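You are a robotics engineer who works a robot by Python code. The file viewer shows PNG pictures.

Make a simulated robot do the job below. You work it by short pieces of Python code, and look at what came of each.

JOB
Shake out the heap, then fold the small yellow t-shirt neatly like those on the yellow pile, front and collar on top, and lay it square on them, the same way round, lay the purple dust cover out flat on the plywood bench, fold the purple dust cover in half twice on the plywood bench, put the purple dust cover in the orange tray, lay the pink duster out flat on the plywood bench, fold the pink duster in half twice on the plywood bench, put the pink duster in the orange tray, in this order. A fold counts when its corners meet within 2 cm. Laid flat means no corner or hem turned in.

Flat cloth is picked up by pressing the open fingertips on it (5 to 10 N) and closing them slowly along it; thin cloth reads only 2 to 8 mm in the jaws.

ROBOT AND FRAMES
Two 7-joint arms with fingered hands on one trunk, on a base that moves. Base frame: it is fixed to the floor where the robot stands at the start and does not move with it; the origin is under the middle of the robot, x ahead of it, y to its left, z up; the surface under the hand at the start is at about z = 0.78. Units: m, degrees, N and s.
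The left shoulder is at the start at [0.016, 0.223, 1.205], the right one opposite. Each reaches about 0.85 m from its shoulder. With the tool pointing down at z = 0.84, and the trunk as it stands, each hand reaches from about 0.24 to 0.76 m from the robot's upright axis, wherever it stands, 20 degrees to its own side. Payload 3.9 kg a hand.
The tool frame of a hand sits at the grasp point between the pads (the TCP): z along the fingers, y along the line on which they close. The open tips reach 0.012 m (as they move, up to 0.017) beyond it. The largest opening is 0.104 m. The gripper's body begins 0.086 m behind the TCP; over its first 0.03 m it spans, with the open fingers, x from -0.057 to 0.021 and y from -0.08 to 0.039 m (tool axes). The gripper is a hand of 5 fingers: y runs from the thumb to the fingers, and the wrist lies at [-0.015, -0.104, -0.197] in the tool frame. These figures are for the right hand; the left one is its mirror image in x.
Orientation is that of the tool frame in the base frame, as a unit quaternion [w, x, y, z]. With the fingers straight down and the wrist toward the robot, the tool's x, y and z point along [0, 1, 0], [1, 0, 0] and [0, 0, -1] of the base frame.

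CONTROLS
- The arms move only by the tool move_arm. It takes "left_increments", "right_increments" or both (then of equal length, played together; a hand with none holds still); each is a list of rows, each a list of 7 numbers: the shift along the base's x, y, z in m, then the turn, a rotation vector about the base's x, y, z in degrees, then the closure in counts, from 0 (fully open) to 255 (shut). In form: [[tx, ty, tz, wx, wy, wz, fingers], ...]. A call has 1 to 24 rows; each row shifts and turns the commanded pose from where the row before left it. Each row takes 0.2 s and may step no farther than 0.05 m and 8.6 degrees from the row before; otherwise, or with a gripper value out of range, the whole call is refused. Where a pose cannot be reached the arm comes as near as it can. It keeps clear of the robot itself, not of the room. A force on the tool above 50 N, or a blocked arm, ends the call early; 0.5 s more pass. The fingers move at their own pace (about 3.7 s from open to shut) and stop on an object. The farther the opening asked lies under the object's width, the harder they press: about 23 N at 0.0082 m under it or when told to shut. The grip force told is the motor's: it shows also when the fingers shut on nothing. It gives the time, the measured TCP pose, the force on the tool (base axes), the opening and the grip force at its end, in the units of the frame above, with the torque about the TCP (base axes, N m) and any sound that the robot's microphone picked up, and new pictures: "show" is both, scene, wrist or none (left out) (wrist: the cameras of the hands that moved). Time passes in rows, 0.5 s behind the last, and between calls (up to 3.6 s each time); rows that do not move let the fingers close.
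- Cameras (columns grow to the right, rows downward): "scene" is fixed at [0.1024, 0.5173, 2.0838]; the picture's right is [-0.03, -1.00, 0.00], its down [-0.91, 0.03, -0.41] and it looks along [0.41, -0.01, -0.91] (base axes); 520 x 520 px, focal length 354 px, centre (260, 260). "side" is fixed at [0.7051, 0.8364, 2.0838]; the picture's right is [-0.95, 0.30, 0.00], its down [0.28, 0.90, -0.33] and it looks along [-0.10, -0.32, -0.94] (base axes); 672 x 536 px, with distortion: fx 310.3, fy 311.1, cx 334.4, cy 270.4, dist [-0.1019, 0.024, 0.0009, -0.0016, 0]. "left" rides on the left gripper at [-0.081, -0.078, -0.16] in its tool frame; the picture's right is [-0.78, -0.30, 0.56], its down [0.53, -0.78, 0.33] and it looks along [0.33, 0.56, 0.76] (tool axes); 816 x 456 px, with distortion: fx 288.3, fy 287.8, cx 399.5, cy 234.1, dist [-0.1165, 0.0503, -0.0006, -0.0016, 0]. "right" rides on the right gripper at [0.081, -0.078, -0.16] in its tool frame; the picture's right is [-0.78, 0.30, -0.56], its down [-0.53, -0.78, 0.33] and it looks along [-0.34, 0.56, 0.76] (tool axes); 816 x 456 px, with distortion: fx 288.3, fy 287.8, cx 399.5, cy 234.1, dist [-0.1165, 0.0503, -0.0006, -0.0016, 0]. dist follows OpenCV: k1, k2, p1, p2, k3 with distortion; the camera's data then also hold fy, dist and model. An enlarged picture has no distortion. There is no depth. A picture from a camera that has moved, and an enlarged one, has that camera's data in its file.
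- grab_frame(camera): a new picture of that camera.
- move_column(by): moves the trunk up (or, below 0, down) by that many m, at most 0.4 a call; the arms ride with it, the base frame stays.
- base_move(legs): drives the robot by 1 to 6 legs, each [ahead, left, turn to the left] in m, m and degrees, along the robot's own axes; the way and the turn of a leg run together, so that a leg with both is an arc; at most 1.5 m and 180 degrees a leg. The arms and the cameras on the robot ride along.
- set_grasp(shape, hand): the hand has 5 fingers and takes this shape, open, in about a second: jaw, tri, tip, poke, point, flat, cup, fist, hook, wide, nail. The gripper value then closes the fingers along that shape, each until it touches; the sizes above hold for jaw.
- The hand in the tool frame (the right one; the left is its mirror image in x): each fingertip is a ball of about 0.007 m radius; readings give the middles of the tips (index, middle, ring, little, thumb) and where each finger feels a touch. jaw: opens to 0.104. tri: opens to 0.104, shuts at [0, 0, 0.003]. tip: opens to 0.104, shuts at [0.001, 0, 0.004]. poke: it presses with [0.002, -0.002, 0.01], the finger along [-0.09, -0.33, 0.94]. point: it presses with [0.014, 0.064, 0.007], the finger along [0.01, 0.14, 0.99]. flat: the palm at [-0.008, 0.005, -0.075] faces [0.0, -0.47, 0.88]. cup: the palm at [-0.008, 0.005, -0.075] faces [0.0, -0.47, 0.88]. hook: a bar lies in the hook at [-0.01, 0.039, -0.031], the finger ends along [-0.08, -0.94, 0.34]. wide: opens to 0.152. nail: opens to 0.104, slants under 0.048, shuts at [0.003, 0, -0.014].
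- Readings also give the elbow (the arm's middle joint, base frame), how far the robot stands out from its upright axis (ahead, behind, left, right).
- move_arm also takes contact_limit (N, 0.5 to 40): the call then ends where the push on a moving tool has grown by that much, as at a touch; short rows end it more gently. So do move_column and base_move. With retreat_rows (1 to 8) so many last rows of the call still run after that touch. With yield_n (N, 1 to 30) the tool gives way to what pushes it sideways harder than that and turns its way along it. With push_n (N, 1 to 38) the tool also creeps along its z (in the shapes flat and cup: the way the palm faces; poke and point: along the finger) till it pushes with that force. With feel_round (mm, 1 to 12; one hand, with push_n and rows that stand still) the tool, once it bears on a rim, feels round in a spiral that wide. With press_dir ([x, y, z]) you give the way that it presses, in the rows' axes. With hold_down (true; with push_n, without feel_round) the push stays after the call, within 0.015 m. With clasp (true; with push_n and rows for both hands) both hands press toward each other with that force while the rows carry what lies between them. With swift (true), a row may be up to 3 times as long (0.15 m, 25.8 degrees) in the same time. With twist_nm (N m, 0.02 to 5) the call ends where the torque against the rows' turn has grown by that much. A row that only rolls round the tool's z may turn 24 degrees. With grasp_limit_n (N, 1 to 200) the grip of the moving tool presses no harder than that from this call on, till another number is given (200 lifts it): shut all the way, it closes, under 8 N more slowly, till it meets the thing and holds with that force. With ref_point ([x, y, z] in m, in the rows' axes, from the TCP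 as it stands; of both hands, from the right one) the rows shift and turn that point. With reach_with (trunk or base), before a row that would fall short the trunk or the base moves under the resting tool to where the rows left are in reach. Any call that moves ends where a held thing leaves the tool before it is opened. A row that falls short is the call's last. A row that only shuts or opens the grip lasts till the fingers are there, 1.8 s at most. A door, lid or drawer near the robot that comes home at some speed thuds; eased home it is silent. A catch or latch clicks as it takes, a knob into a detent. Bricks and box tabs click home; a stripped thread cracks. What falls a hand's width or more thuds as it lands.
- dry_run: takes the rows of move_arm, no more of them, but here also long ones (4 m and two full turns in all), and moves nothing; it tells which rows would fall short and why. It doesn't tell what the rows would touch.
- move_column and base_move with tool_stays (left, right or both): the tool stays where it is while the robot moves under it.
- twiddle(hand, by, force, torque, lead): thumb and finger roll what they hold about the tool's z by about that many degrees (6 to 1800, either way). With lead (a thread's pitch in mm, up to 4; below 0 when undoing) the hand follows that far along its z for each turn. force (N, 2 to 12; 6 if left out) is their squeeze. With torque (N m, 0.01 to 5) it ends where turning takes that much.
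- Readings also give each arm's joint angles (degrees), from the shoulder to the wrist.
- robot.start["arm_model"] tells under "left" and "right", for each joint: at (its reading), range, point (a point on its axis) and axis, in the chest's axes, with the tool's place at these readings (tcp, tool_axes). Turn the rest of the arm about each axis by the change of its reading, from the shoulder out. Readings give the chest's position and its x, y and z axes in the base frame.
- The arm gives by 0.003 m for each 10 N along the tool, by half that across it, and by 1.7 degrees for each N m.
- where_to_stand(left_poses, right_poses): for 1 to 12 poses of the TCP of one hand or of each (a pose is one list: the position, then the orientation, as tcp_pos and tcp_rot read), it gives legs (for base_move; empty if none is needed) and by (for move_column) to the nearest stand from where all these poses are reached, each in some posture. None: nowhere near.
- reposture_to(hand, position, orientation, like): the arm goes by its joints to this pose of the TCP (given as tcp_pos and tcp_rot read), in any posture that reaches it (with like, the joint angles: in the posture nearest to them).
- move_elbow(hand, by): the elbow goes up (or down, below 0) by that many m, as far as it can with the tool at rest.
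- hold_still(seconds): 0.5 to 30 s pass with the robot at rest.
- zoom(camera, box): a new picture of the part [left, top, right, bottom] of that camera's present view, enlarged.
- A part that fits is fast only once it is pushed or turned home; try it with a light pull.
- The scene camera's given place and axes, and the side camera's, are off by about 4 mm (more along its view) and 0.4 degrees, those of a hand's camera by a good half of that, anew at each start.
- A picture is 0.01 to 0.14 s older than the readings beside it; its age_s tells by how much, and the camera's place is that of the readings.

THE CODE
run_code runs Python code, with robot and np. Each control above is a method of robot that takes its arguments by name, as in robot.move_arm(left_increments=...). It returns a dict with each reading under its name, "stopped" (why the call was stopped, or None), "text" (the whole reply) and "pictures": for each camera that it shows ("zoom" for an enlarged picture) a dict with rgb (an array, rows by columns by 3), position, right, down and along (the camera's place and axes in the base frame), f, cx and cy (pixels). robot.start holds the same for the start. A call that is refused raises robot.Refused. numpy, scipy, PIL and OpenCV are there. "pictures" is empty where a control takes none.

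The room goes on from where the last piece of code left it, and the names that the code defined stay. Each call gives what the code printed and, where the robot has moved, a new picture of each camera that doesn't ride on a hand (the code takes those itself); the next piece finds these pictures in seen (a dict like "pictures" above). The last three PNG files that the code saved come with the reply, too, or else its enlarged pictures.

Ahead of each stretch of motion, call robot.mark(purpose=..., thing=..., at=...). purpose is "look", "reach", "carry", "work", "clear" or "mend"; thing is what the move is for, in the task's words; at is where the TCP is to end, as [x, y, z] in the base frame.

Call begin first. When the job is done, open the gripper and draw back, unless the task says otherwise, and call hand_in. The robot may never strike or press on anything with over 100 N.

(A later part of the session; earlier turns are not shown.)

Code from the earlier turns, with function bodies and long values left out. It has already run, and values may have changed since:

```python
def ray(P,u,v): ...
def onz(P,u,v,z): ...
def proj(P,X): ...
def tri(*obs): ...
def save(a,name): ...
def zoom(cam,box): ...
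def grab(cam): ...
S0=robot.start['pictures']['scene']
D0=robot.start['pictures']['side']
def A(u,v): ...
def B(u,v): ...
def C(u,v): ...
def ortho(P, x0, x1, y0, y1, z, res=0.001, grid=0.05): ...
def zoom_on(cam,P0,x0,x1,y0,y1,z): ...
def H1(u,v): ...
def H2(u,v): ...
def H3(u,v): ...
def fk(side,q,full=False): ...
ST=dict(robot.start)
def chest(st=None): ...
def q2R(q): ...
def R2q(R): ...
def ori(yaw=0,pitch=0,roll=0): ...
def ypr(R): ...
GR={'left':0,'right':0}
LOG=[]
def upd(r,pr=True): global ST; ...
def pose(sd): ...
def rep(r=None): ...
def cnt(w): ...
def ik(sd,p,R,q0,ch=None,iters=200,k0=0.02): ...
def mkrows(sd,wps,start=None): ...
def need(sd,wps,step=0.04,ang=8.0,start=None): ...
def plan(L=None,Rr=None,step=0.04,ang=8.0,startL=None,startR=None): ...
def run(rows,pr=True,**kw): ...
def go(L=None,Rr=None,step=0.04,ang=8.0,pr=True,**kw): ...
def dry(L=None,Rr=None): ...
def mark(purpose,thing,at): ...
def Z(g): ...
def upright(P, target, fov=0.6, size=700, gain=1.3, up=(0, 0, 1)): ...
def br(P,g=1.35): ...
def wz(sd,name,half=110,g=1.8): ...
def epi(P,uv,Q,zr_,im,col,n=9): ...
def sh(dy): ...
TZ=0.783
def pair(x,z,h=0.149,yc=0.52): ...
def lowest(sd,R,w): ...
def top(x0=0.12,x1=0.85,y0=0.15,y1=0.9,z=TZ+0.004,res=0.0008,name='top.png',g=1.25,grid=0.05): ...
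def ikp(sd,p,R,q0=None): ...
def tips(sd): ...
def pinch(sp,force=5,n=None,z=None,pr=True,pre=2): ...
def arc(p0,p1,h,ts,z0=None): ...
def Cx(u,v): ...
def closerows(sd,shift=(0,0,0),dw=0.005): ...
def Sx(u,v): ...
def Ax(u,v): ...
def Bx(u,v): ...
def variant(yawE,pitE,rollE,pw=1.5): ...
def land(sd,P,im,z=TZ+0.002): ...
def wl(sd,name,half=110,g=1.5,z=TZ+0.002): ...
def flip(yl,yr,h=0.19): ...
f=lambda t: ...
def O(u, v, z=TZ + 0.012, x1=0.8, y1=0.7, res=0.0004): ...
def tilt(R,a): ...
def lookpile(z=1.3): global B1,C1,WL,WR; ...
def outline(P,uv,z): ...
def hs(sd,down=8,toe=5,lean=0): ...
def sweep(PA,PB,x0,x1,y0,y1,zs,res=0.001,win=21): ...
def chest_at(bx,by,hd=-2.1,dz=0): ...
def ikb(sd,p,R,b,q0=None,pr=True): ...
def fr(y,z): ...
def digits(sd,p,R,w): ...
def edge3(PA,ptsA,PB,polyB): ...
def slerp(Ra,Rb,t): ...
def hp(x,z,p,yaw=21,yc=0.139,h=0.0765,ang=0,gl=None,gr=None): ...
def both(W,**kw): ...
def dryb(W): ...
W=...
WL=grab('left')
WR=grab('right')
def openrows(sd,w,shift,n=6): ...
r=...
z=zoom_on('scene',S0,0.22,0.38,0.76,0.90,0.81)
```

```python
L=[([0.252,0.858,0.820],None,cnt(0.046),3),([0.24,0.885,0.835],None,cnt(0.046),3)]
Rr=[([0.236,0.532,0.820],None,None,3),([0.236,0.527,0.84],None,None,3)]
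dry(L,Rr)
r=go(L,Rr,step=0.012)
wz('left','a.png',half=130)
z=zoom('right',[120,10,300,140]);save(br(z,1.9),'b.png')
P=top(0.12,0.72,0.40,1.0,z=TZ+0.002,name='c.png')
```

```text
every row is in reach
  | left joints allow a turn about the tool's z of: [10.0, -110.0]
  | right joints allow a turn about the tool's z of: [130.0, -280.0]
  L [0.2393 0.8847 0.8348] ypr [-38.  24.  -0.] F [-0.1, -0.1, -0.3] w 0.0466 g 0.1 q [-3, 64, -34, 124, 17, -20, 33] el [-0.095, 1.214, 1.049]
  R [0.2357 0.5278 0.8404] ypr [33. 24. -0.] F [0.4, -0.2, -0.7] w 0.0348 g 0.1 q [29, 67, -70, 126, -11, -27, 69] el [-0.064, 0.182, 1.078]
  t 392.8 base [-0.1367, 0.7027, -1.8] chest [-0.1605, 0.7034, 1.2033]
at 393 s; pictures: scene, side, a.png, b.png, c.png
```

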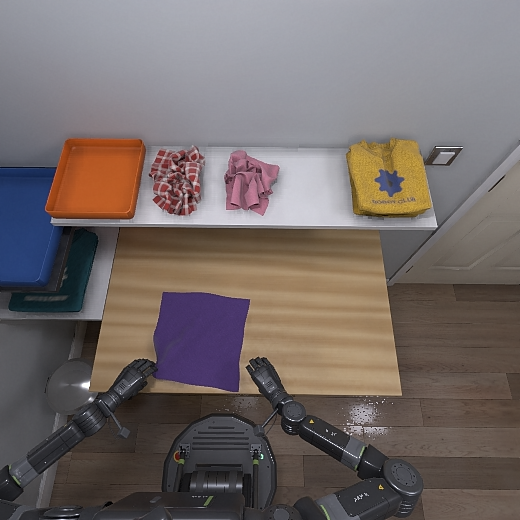

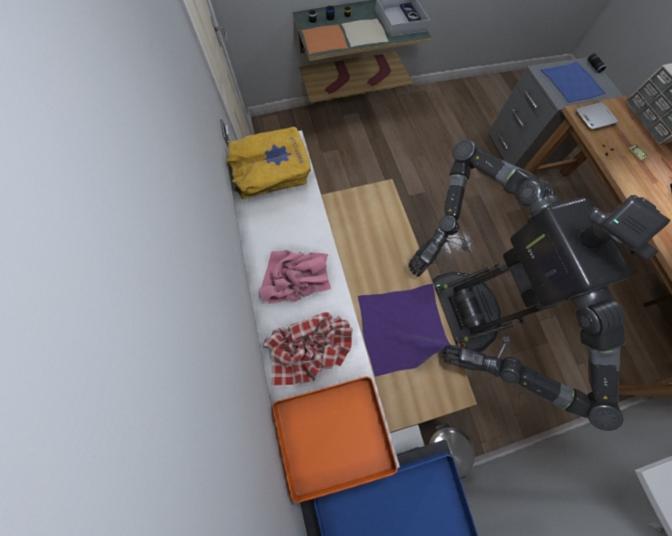

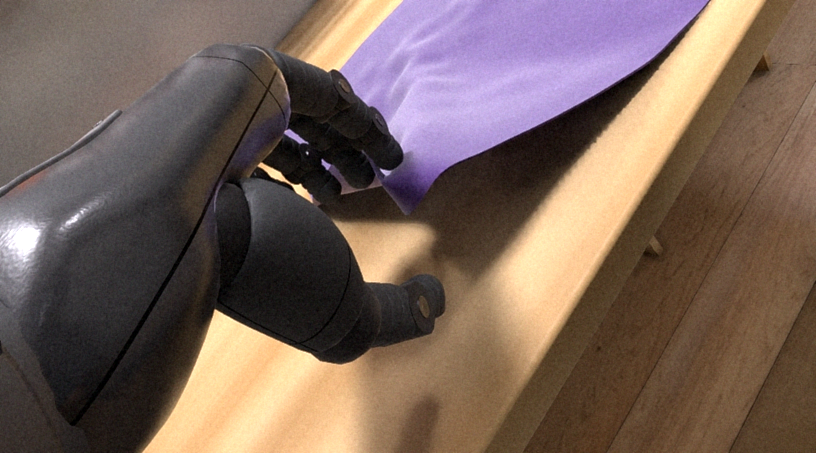

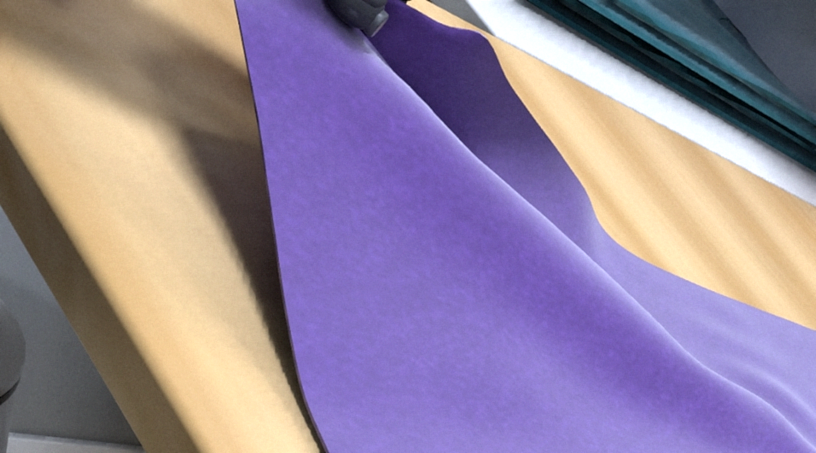

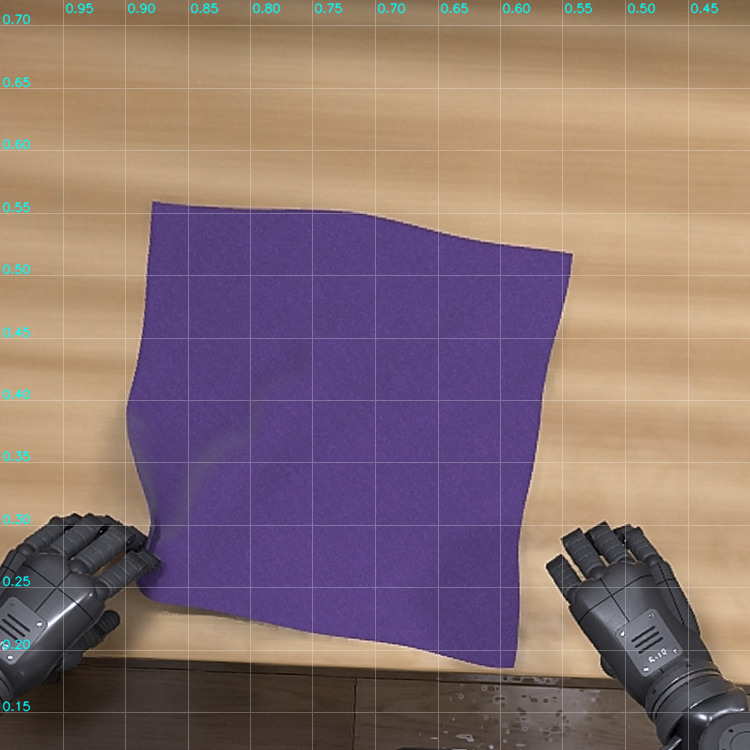

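```python
mark('mend','purple dust cover',[0.295,0.77,0.796])
Rr=[([0.275,0.66,0.85],ori(42,14),None),([0.295,0.765,0.83],ori(48,5),None),([0.295,0.768,0.802],None,None)]
dry(None,Rr)
r=go(None,Rr,step=0.035,pr=False);print(r['stopped'])
r=run({'right_increments':[Z(GR['right'])]*3},push_n=4,hold_down=True)
L=[([0.232,0.90,0.865],ori(-34,24),None),([0.24,0.905,0.895],ori(-28,24),None)]
r=go(L,None,step=0.012)
wz('left','a.png',half=150)
z=grab('right');save(br(z,1.5),'b.png')
P=top(0.12,0.72,0.40,1.0,z=TZ+0.002,name='c.png')
```

```text
every row is in reach
None
  | right joints allow a turn about the tool's z of: [110.0, -30.0]
  L [0.2403 0.8852 0.8345] ypr [-38.  24.  -0.] F [-0.4, -0.2, 0.1] w 0.0466 g 0.1 q [-2, 64, -34, 125, 17, -20, 34] el [-0.095, 1.214, 1.048]
  R [0.2959 0.7679 0.796 ] ypr [48.  5. -0.] F [0.2, -0.1, -0.1] w 0.0348 g 0.1 q [60, 19, -91, 95, 33, -46, 41] el [0.14, 0.381, 1.038]
  t 396.5 base [-0.1367, 0.7027, -1.8] chest [-0.159, 0.7048, 1.2016]
  | left joints allow a turn about the tool's z of: [20.0, -110.0]
  L [0.2399 0.9051 0.8947] ypr [-28.  24.  -0.] F [-0.5, -0.1, 0.2] w 0.0466 g 0.1 q [-10, 67, -20, 136, 14, -33, 45] el [-0.108, 1.224, 1.069]
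  R [0.296  0.7694 0.795 ] ypr [48.  5. -0.] F [0.4, 0.1, 4.0] w 0.0355 g 0.1 q [60, 19, -91, 94, 33, -46, 41] el [0.14, 0.383, 1.038]
  t 398.7 base [-0.1367, 0.7027, -1.8] chest [-0.1596, 0.7049, 1.2033]
at 399 s; pictures: scene, side, a.png, b.png, c.png
```

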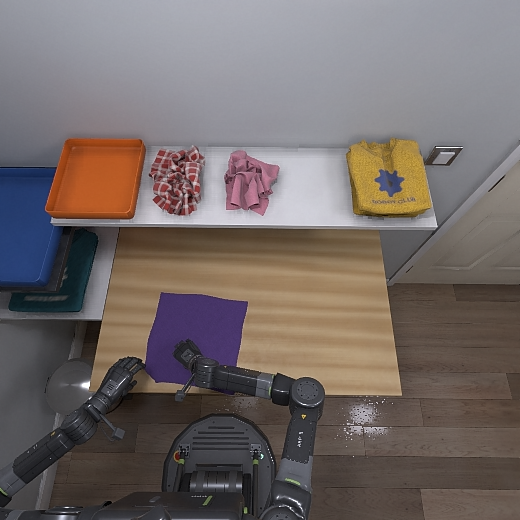

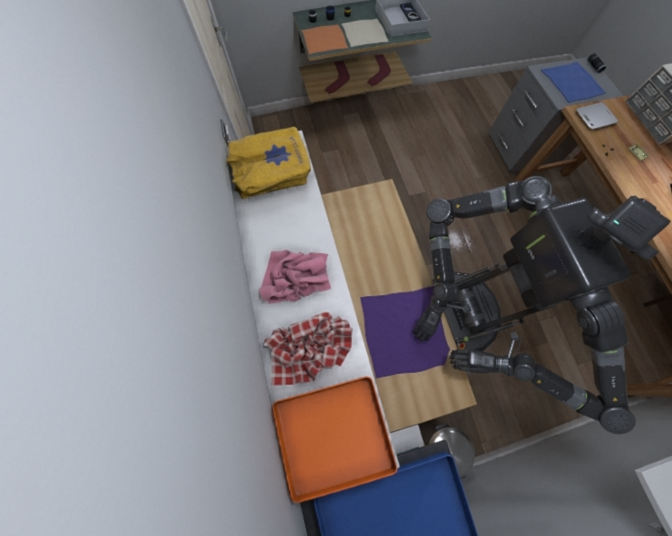

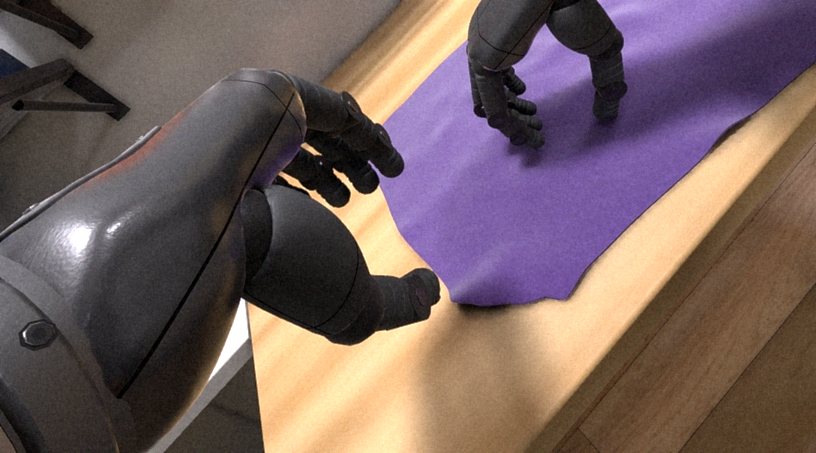

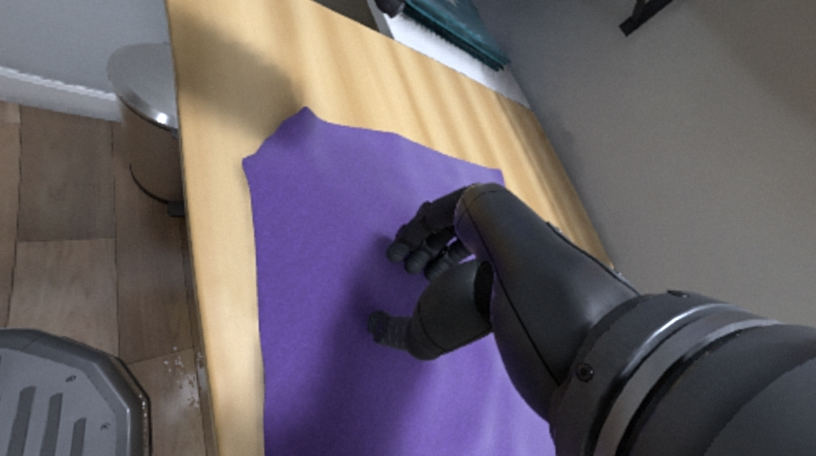

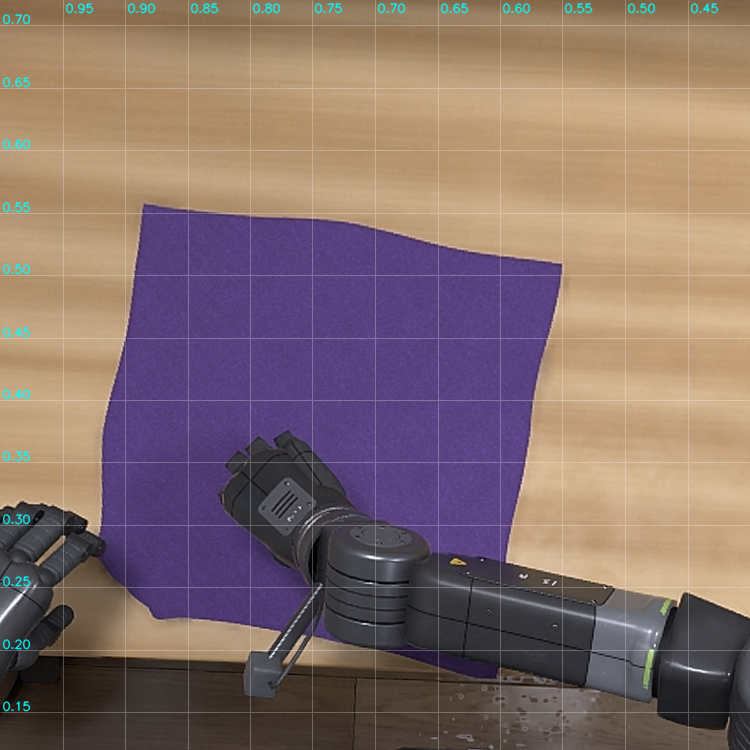

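```python
mark('reach','purple dust cover',[0.478,0.577,0.80])
r=go([([0.26,0.90,0.89],ori(-24,20),cnt(0.034)),([0.36,0.88,0.87],ori(-16,10),cnt(0.032))],[([0.296,0.768,0.825],None,None),([0.34,0.66,0.86],ori(22,6),cnt(0.032))],step=0.035,pr=False);print(r['stopped'])
r=upd(robot.base_move(legs=[[0.07,-0.01,0]]),False);print(r['stopped'])
L=[([0.518,0.862,0.84],ori(-10,4),None),([0.518,0.862,0.803],None,None)]
Rr=[([0.478,0.582,0.84],ori(0,4),None),([0.478,0.582,0.803],None,None)]
dry(L+[([0.597,0.822,0.795],ori(-4,4),None)],Rr+[([0.591,0.539,0.795],ori(6,4),None)])
r=go(L[:1],Rr[:1],step=0.035)
wl('left','a.png');wl('right','b.png')
P=top(0.12,0.72,0.40,1.0,z=TZ+0.002,name='c.png')
```

```text
None
None
every row is in reach
  | left joints allow a turn about the tool's z of: [100.0, -130.0]
  | right joints allow a turn about the tool's z of: [120.0, -130.0]
  L [0.518  0.8618 0.8398] ypr [-10.   4.   0.] F [-0.1, -0.2, 0.3] w 0.0324 g 0.0 q [39, 30, -40, 89, 28, -64, 28] el [0.153, 1.061, 0.984]
  R [0.4775 0.5817 0.8399] ypr [-0.  4.  0.] F [0.2, -0.6, -0.1] w 0.0322 g 0.0 q [60, 29, -77, 93, 25, -69, 68] el [0.19, 0.316, 1.05]
  t 403.9 base [-0.0673, 0.6913, -2.1] chest [-0.0896, 0.6914, 1.2025]
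at 404 s; pictures: scene, side, a.png, b.png, c.png
```

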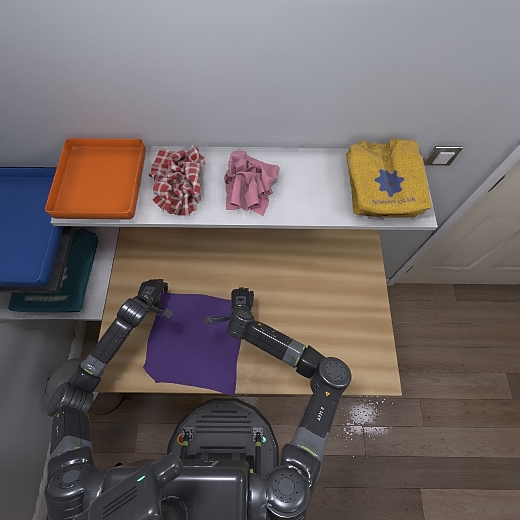

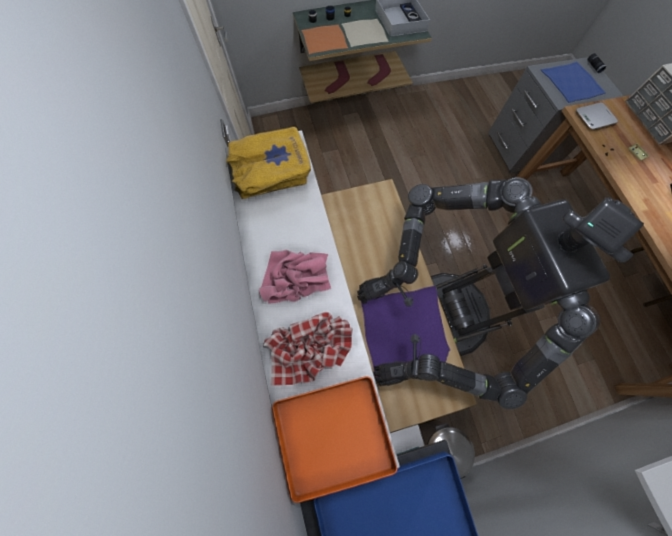

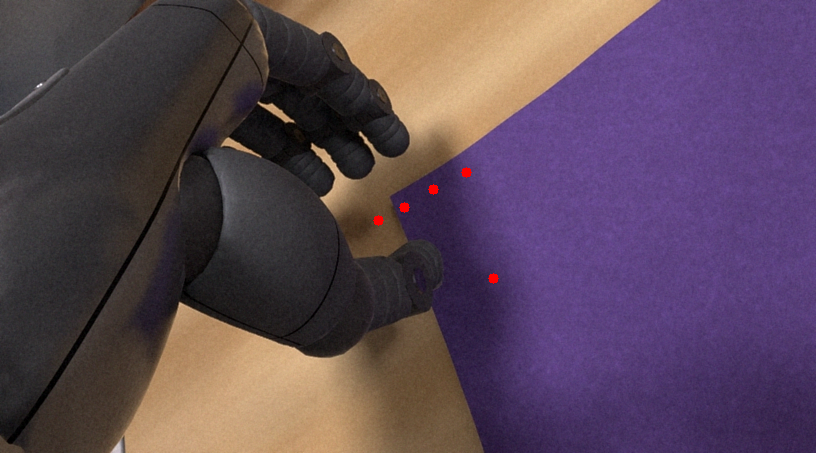

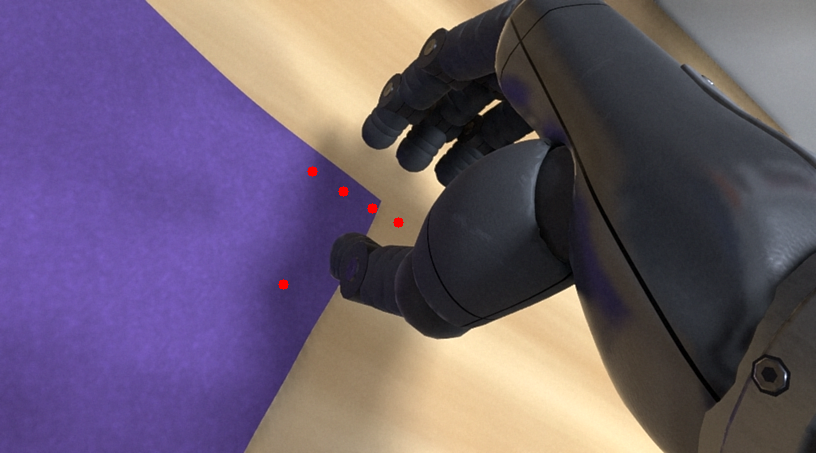

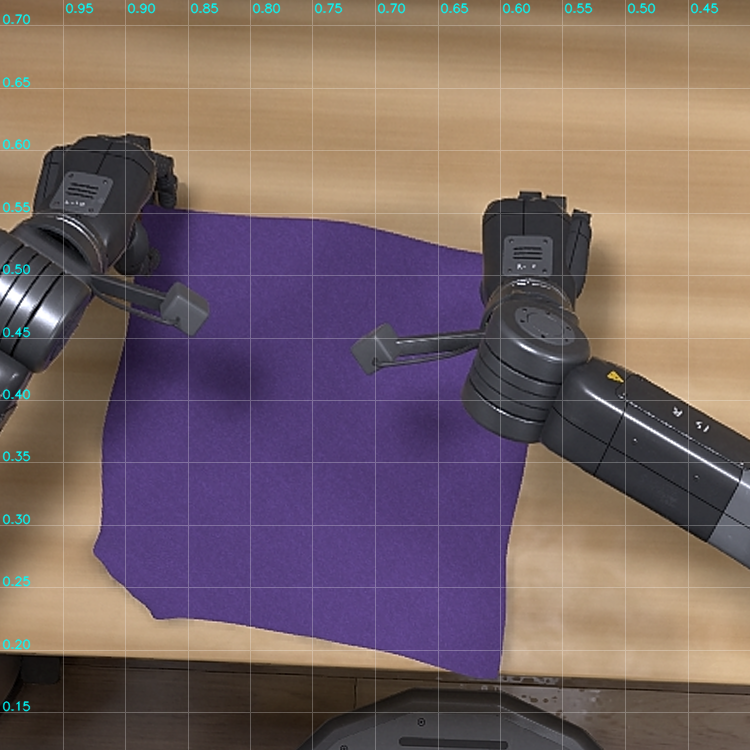

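```python
r=go(L[1:],Rr[1:],step=0.02,pr=False);print(r['stopped'])
mark('work','purple dust cover',[0.597,0.822,0.795])
n=8
rl=[Z(GR['left'])]*3+[[0.079/n,-0.040/n,0,0,0,6.9/n,GR['left']]]*n
rr=[Z(GR['right'])]*3+[[0.113/n,-0.043/n,0,0,0,6.9/n,GR['right']]]*n
r=run({'left_increments':rl,'right_increments':rr},push_n=3,press_dir=[0,0,-1])
P=top(0.12,0.72,0.40,1.0,z=TZ+0.002,name='c.png')
```

```text
None
  | left_touch: [-, -, -, -, [-0.0027, -0.0278, 0.0119]]
  | left joints allow a turn about the tool's z of: [60.0, -60.0]
  | right joints allow a turn about the tool's z of: [60.0, -20.0]
  L [0.5976 0.8215 0.7947] ypr [-3.  4.  0.] F [-0.7, 0.4, 3.3] w 0.0331 g 0.1 q [48, 14, -42, 58, 18, -55, 30] el [0.205, 0.969, 0.994]
  R [0.5919 0.5385 0.7946] ypr [ 7.  4. -0.] F [-0.4, 0.3, 2.0] w 0.0322 g 0.1 q [64, 19, -78, 55, 42, -42, 40] el [0.219, 0.366, 1.059]
  t 407.4 base [-0.0673, 0.6913, -2.1] chest [-0.0891, 0.6907, 1.2019]
at 407 s; pictures: scene, side, c.png
```

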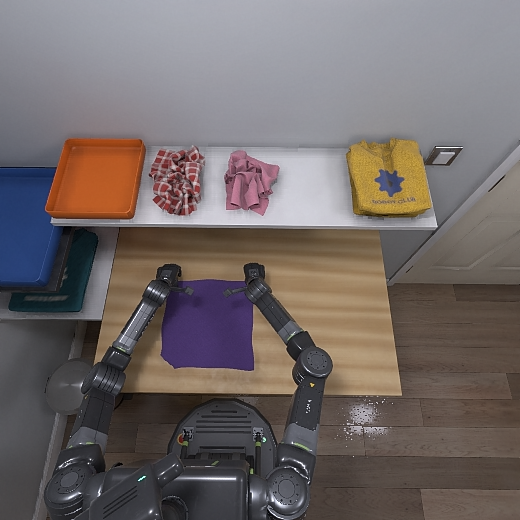

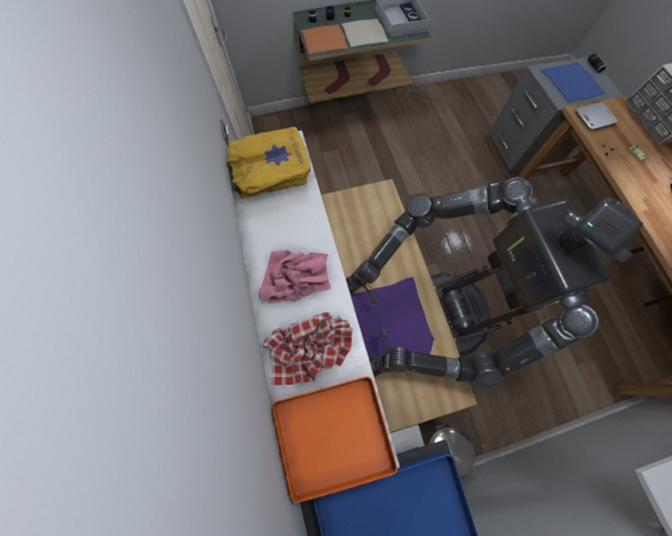

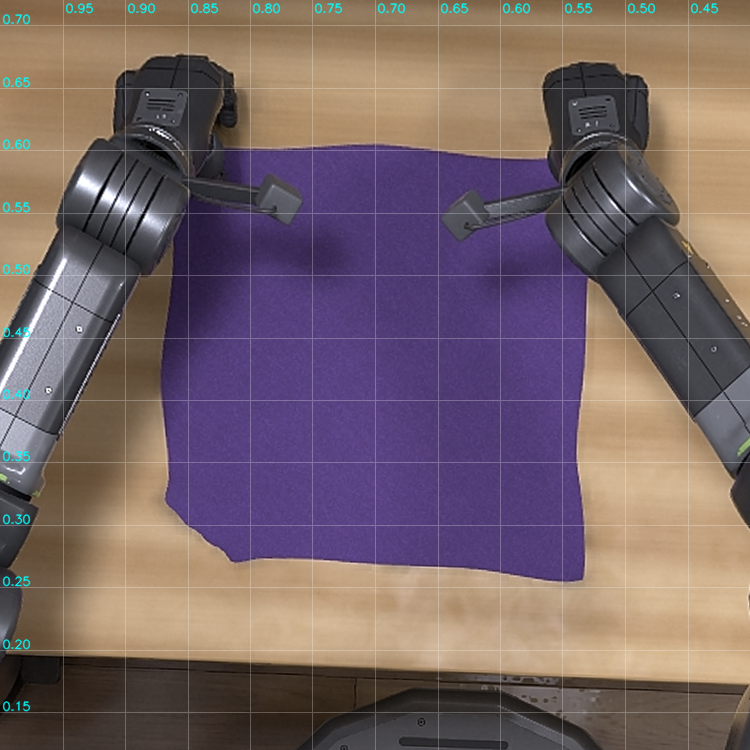

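```python
CP=zoom_on('side',D0,0.24,0.38,0.76,0.90,0.785);save(br(CP,1.9),'a.png')
BP=zoom_on('scene',S0,0.24,0.38,0.76,0.90,0.785);save(br(BP,1.9),'b.png')
WL=grab('left');WR=grab('right')
save(np.vstack([br(WL,1.6),br(WR,1.6)]),'c.png')
```

```text
at 408 s; pictures: a.png, b.png, c.png
```

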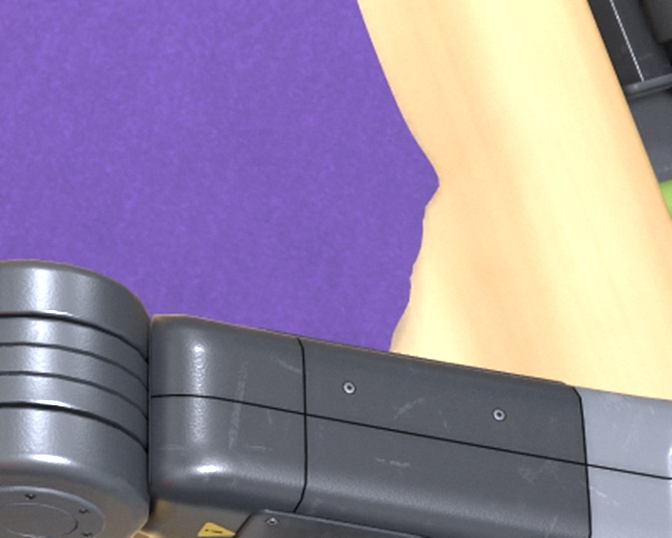

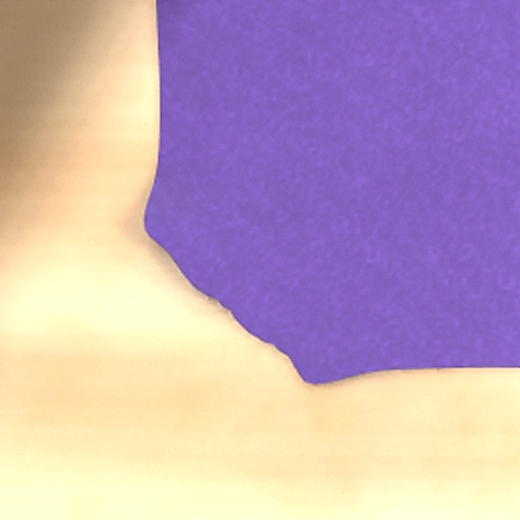

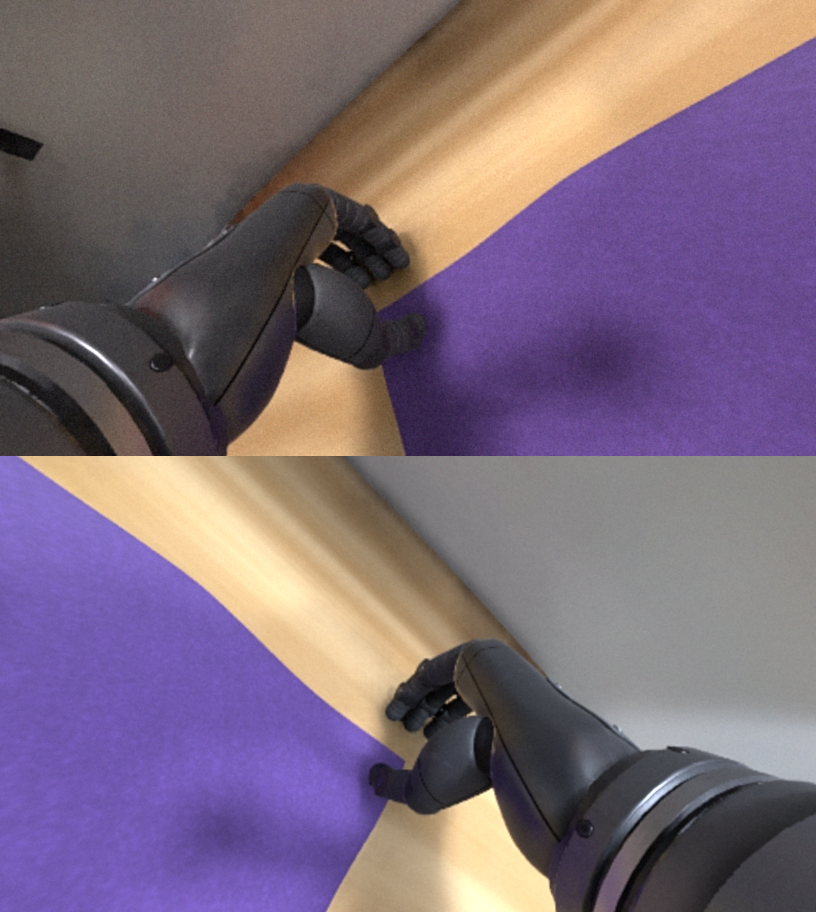

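```python
mark('mend','purple dust cover',[0.341,0.802,0.796])
L=[([0.597,0.822,0.82],None,None),([0.58,0.835,0.85],ori(-6,6),None),([0.575,0.84,0.85],None,None)]
Rr=[([0.592,0.539,0.82],None,None),([0.44,0.69,0.85],ori(30,4),None),([0.341,0.802,0.825],ori(45,2),cnt(0.032))]
dry(L,Rr);dry(None,Rr+[([0.341,0.802,0.80],None,None),([0.345,0.798,0.83],ori(45,2,35),None)])
r=go(L,Rr,step=0.04)
wl('right','b.png',half=130)
P=top(0.12,0.72,0.40,1.0,z=TZ+0.002,name='c.png')
```

```text
every row is in reach
every row is in reach
  | left joints allow a turn about the tool's z of: [80.0, -90.0]
  | right joints allow a turn about the tool's z of: [100.0, -120.0]
  L [0.5748 0.841  0.8486] ypr [-6.  6.  0.] F [-0.2, -0.1, 0.2] w 0.0326 g 0.1 q [46, 22, -40, 76, 22, -62, 28] el [0.188, 1.013, 0.991]
  R [0.3407 0.8026 0.823 ] ypr [45.  2. -0.] F [0.2, -0.5, -0.1] w 0.0317 g 0.1 q [59, 11, -87, 96, 32, -60, 45] el [0.215, 0.415, 1.029]
  t 410.4 base [-0.0673, 0.6912, -2.1] chest [-0.0888, 0.6915, 1.2022]
at 410 s; pictures: scene, side, b.png, c.png
```

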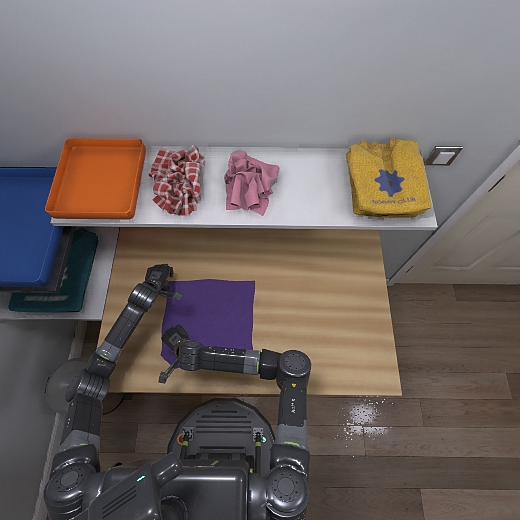

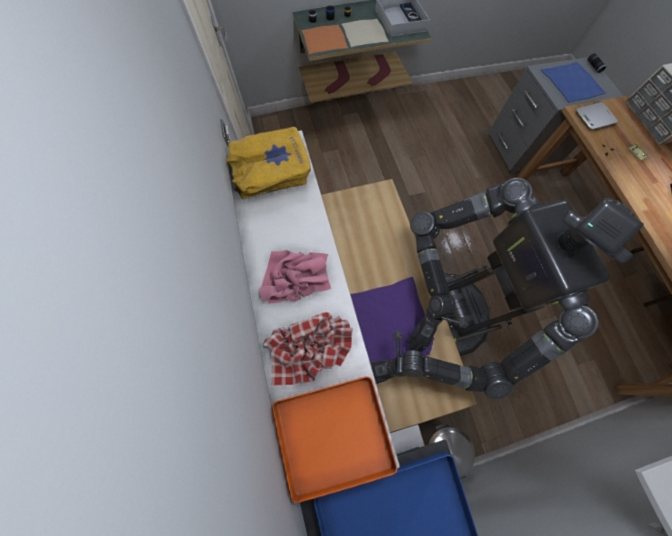

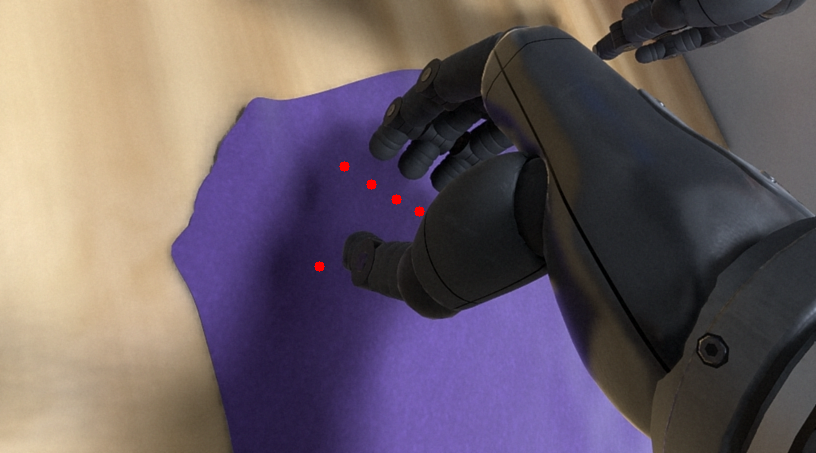

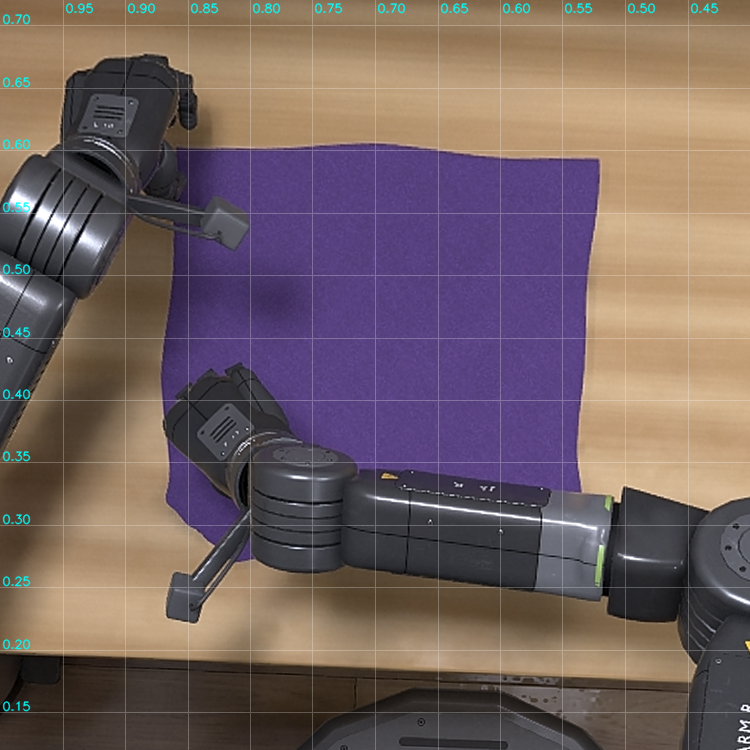

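```python
def pinch(sp,force=5,n=None,z=None,pr=True,pre=2,**kw):
    z=TZ+0.015 if z is None else z
    w={sd:[([v[0][0],v[0][1],z[sd] if isinstance(z,dict) else z],None,None)] for sd,v in sp.items()}
    go(w.get('left'),w.get('right'),step=0.02,pr=False)
    n=n or int(np.ceil(max(ST[sd+'_width'] for sd in sp)/0.005))
    rows={}
    for sd,v in sp.items():
        g0=GR[sd];s=np.array(v[1])/n
        rows[sd+'_increments']=[Z(g0)]*pre+[[float(s[0]),float(s[1]),0,0,0,0,int(g)] for g in np.linspace(g0,255,n+1)[1:]]+[Z(255)]
    return run(rows,pr,push_n=force,**kw)
r=pinch({'right':((0.3395,0.8035),(0,0))},force=7,n=8,pre=3,grasp_limit_n=12)
print(tips('right'))
wz('right','b.png',half=130)
z=grab('left');save(br(z,1.5),'a.png')
```

```text
STOPPED: stopped in row 9 (right hand): the held thing left the tool; the commanded pose is now the measured one
  | right joints allow a turn about the tool's z of: [80.0, -110.0]
  | stopped in row 9 (right hand): the held thing left the tool; the commanded pose is now the measured one
  L [0.5748 0.8413 0.8486] ypr [-6.  6.  0.] F [-0.1, -0.3, -0.1] w 0.0326 g 0.0 q [46, 22, -40, 76, 22, -62, 28] el [0.188, 1.013, 0.992]
  R [0.3412 0.8046 0.7909] ypr [45.  2.  0.] F [0.5, -0.1, 1.2] w 0.0084 g 12.1 q [56, 10, -89, 92, 29, -56, 45] el [0.207, 0.419, 1.017]
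  t 415.2 base [-0.0672, 0.6913, -2.1] chest [-0.0892, 0.6919, 1.2029]
[[0.3425 0.8145 0.7877]
 [0.3562 0.8044 0.788 ]
 [0.3674 0.791  0.7914]
 [0.3784 0.7807 0.803 ]
 [0.338  0.803  0.7914]]
at 415 s; pictures: scene, side, b.png, a.png
```

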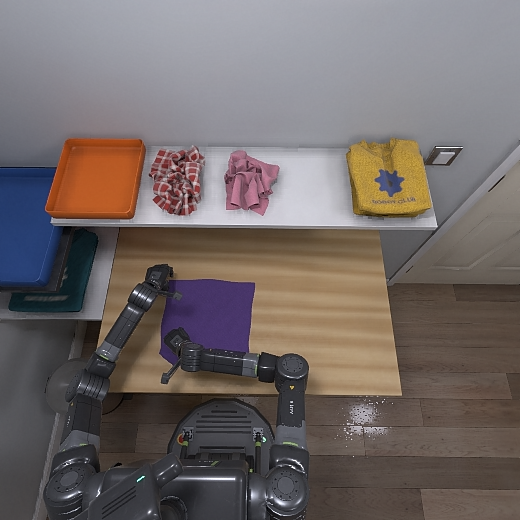

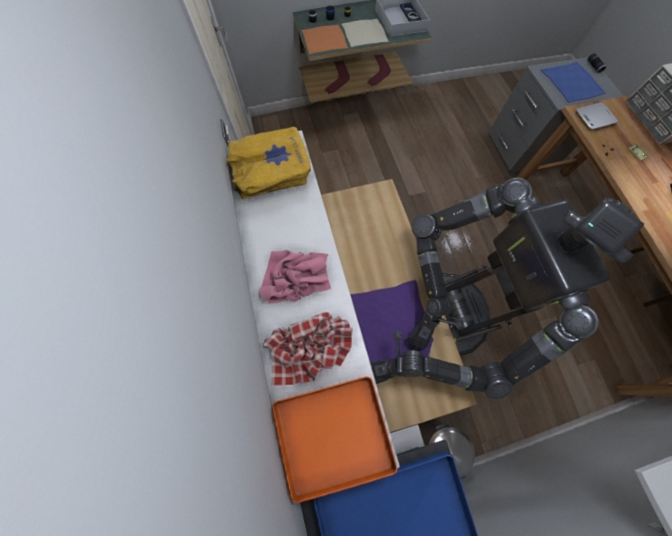

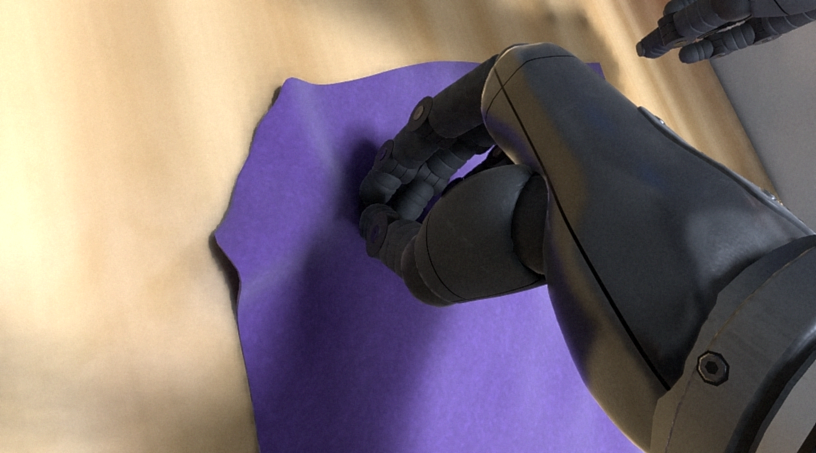

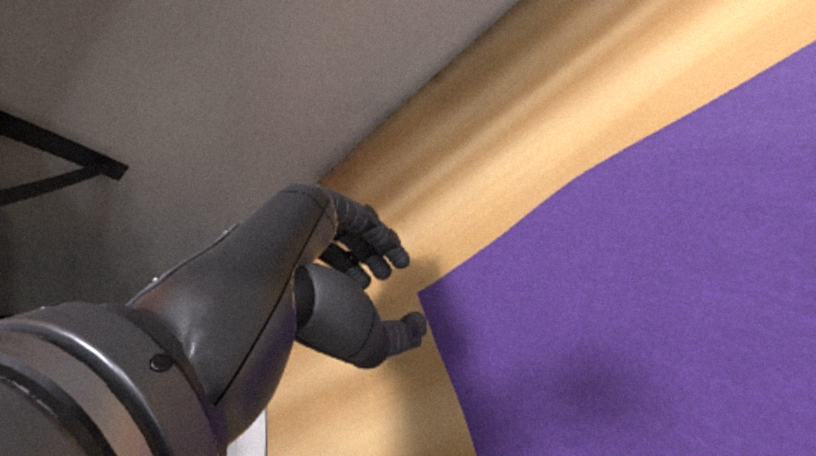

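```python
def edge_x(y): return 0.162+(y-0.03)*(0.205-0.162)/(1.10-0.03)
for bx in (-0.18,-0.22,-0.26):
    bb=(bx,0.69,-2.1,0);print(bx)
    q=ikb('left',[0.18,0.84,0.787],ori(-22,62),bb,q0=[10,40,-30,110,10,-20,25]);ikb('left',[0.13,0.86,0.78],ori(-22,62),bb,q0=q)
    ikb('right',[0.17,0.545,0.787],ori(18,62),bb,q0=[10,40,-30,110,10,-20,25])
    ikb('left',[0.50,0.83,0.80],ori(-10,-15),bb,q0=[40,20,-40,70,20,-60,25])
    ikb('right',[0.45,0.70,0.795],ori(35,4),bb);ikb('right',[0.30,0.70,0.795],ori(35,4),bb)
print([l for l in LOG[-1].split('\n') if 'stands out' in l])
print(edge_x(0.82),edge_x(0.55))
```

```text
-0.18
l [0.18  0.84  0.787] [-28, 16, -9, 100, -4, 32, 13] err 0.0 0.0 el [-0.29  1.    0.92] wr [-0.02  0.94  0.79]
l [0.13 0.86 0.78] [-35, 20, -9, 101, 1, 38, 9] err 0.0 0.0 el [-0.32  1.02  0.94] wr [-0.07  0.96  0.78]
r [0.17  0.545 0.787] [-27, 12, -12, 100, -6, 30, 11] err 0.0 0.0 el [-0.31  0.4   0.91] wr [-0.04  0.46  0.79]
l [0.5  0.83 0.8 ] [73, -2, -50, 3, 50, -52, -4] err 0.007 0.4 el [0.16 0.87 1.11] wr [0.45 0.85 1.02]
r [0.45  0.7   0.795] [63, 4, -76, 46, 58, -38, 6] err 0.0 0.0 el [0.12 0.45 1.05] wr [0.36 0.62 0.98]
r [0.3   0.7   0.795] [53, 22, -79, 92, 30, -53, 40] err 0.0 0.0 el [0.07 0.35 1.01] wr [0.21 0.62 0.98]
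-0.22
l [0.18  0.84  0.787] [-21, 17, -11, 96, -4, 29, 15] err 0.0 0.0 el [-0.29  1.    0.9 ] wr [-0.02  0.94  0.79]
l [0.13 0.86 0.78] [-29, 20, -10, 98, 1, 35, 11] err 0.0 0.0 el [-0.33  1.02  0.93] wr [-0.07  0.96  0.78]
r [0.17  0.545 0.787] [-21, 12, -13, 97, -6, 27, 12] err 0.0 0.0 el [-0.31  0.4   0.9 ] wr [-0.04  0.46  0.79]
l [0.5  0.83 0.8 ] [73, -2, -53, 3, 51, -50, -3] err 0.041 2.5 el [0.12 0.87 1.11] wr [0.41 0.85 1.02]
r [0.45  0.7   0.795] [69, -13, -64, 7, 75, -34, -29] err 0.001 0.1 el [0.09 0.54 1.09] wr [0.36 0.62 0.98]
r [0.3   0.7   0.795] [56, 19, -79, 82, 36, -49, 34] err 0.0 0.0 el [0.05 0.37 1.02] wr [0.21 0.62 0.98]
-0.26
l [0.18  0.84  0.787] [-14, 17, -12, 92, -3, 27, 16] err 0.0 0.0 el [-0.3   1.    0.89] wr [-0.02  0.94  0.79]
l [0.13 0.86 0.78] [-22, 20, -11, 95, 1, 32, 12] err 0.0 0.0 el [-0.34  1.02  0.91] wr [-0.07  0.96  0.78]
r [0.17  0.545 0.787] [-14, 12, -14, 92, -6, 25, 13] err 0.0 0.0 el [-0.32  0.4   0.89] wr [-0.04  0.46  0.79]
l [0.5  0.83 0.8 ] [73, -2, -56, 3, 52, -48, -3] err 0.076 4.6 el [0.08 0.87 1.11] wr [0.36 0.85 1.01]
r [0.45  0.7   0.795] [68, -14, -78, 3, 95, -32, -34] err 0.049 0.3 el [0.04 0.55 1.09] wr [0.32 0.62 0.97]
r [0.3   0.7   0.795] [59, 15, -78, 72, 42, -45, 27] err 0.0 0.0 el [0.02 0.39 1.03] wr [0.21 0.62 0.98]
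['stands out: [0.69, 0.36, 0.41, 0.31]']
0.19374766355140186 0.18289719626168224
at 415 s; pictures: none, as the robot has not moved
```

```python
mark('mend','purple dust cover',[0.45,0.70,0.797])
r=go(None,[([0.341,0.804,0.805],None,cnt(0.01)),([0.36,0.79,0.835],None,cnt(0.03))],step=0.02,pr=False,grasp_limit_n=200);print(r['stopped'])
r=upd(robot.base_move(legs=[[-0.083,0,0]]),False);print(r['stopped'])
L=[([0.33,0.88,0.88],ori(-16,30),None),([0.16,0.885,0.87],ori(-22,52),None),([0.115,0.88,0.83],ori(-22,58),cnt(0.045))]
Rr=[([0.36,0.75,0.835],ori(40,3),cnt(0.05)),([0.445,0.70,0.825],ori(35,3),cnt(0.06)),([0.45,0.697,0.799],None,None)]
dry(L,Rr)
r=go(L,Rr,step=0.04)
z=grab('left');save(br(z,1.4),'a.png')
P=top(0.12,0.72,0.40,1.0,z=TZ+0.002,name='c.png')
```

```text
None
None
every row is in reach
  | left joints allow a turn about the tool's z of: [150.0, -50.0]
  | right joints allow a turn about the tool's z of: [90.0, -40.0]
  L [0.1143 0.8794 0.8314] ypr [-22.  58.  -0.] F [-0.7, 0.1, 0.1] w 0.0446 g 0.1 q [-49, 9, 6, 118, -28, 34, 36] el [-0.358, 0.979, 0.981]
  R [0.4489 0.6961 0.7999] ypr [35.  3. -0.] F [0.0, -0.3, -0.3] w 0.0588 g 0.1 q [64, 11, -82, 60, 53, -40, 19] el [0.148, 0.415, 1.057]
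  t 421.6 base [-0.1449, 0.693, -2.1] chest [-0.1731, 0.6945, 1.2028]
at 422 s; pictures: scene, side, a.png, c.png
```

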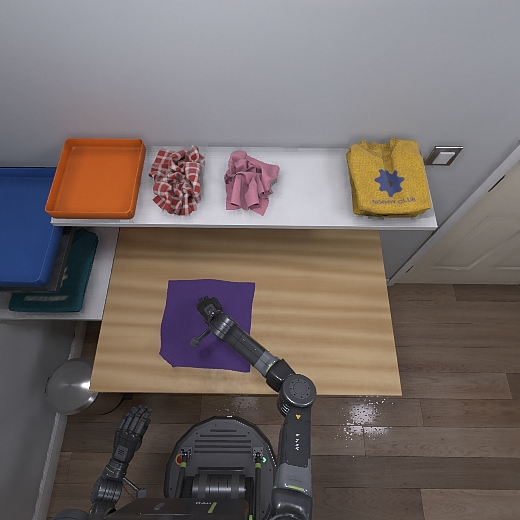

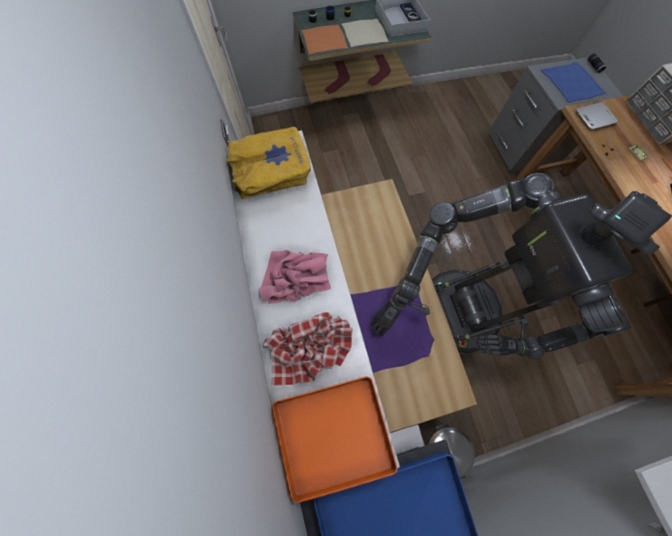

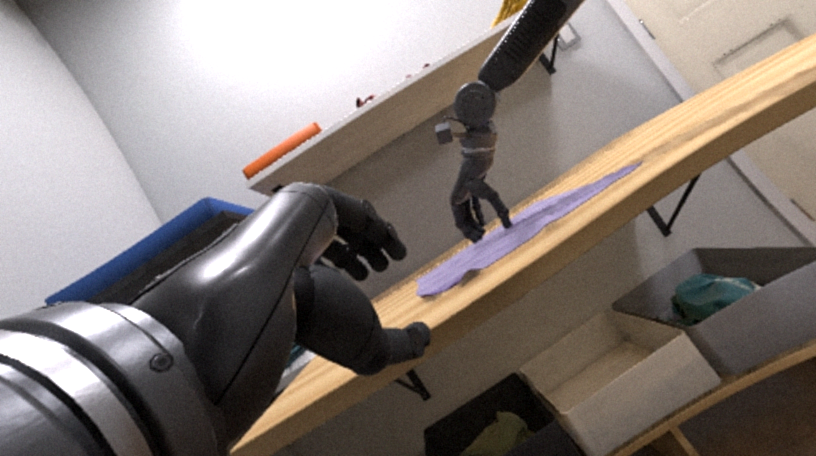

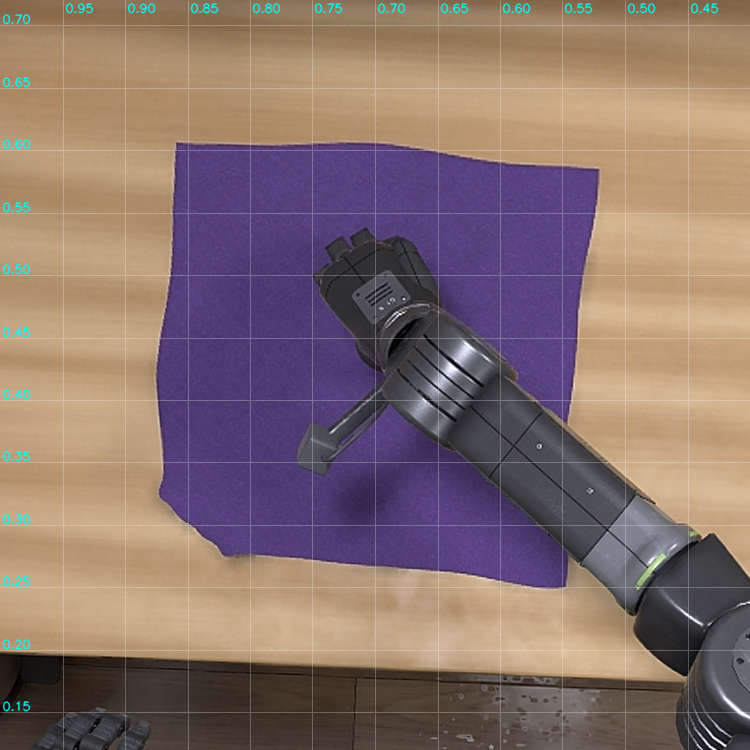

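```python
def slide(sd,d,rot=0,n=None,force=4,pre=3,**kw):
    n=n or max(2,int(np.ceil(max(np.linalg.norm(d)/0.015,abs(rot)/6))))
    rows=[Z(GR[sd])]*pre+[[d[0]/n,d[1]/n,0,0,0,rot/n,GR[sd]]]*n
    return run({sd+'_increments':rows},push_n=force,press_dir=[0,0,-1],**kw)
mark('mend','purple dust cover',[0.298,0.70,0.795])
r=go(None,[([0.449,0.696,0.796],None,None)],pr=False)
r=slide('right',(-0.15,0.003),rot=2.3,pre=3,hold_down=True)
z=zoom('left',[380,230,620,400]);save(br(z,1.5),'a.png')
P=top(0.05,0.65,0.40,1.0,z=TZ+0.002,name='c.png')
```

```text
| right joints allow a turn about the tool's z of: [100.0, -180.0]
  L [0.1137 0.8795 0.8313] ypr [-22.  58.  -0.] F [-0.6, 0.3, 0.1] w 0.0446 g 0.1 q [-49, 9, 6, 117, -28, 34, 36] el [-0.358, 0.979, 0.981]
  R [0.3    0.7002 0.7936] ypr [37.  3. -0.] F [1.1, -0.8, 4.6] w 0.0446 g 1.5 q [53, 24, -81, 98, 30, -54, 41] el [0.096, 0.343, 1.014]
  t 425.7 base [-0.1449, 0.693, -2.1] chest [-0.174, 0.6942, 1.2028]
at 426 s; pictures: scene, side, a.png, c.png
```

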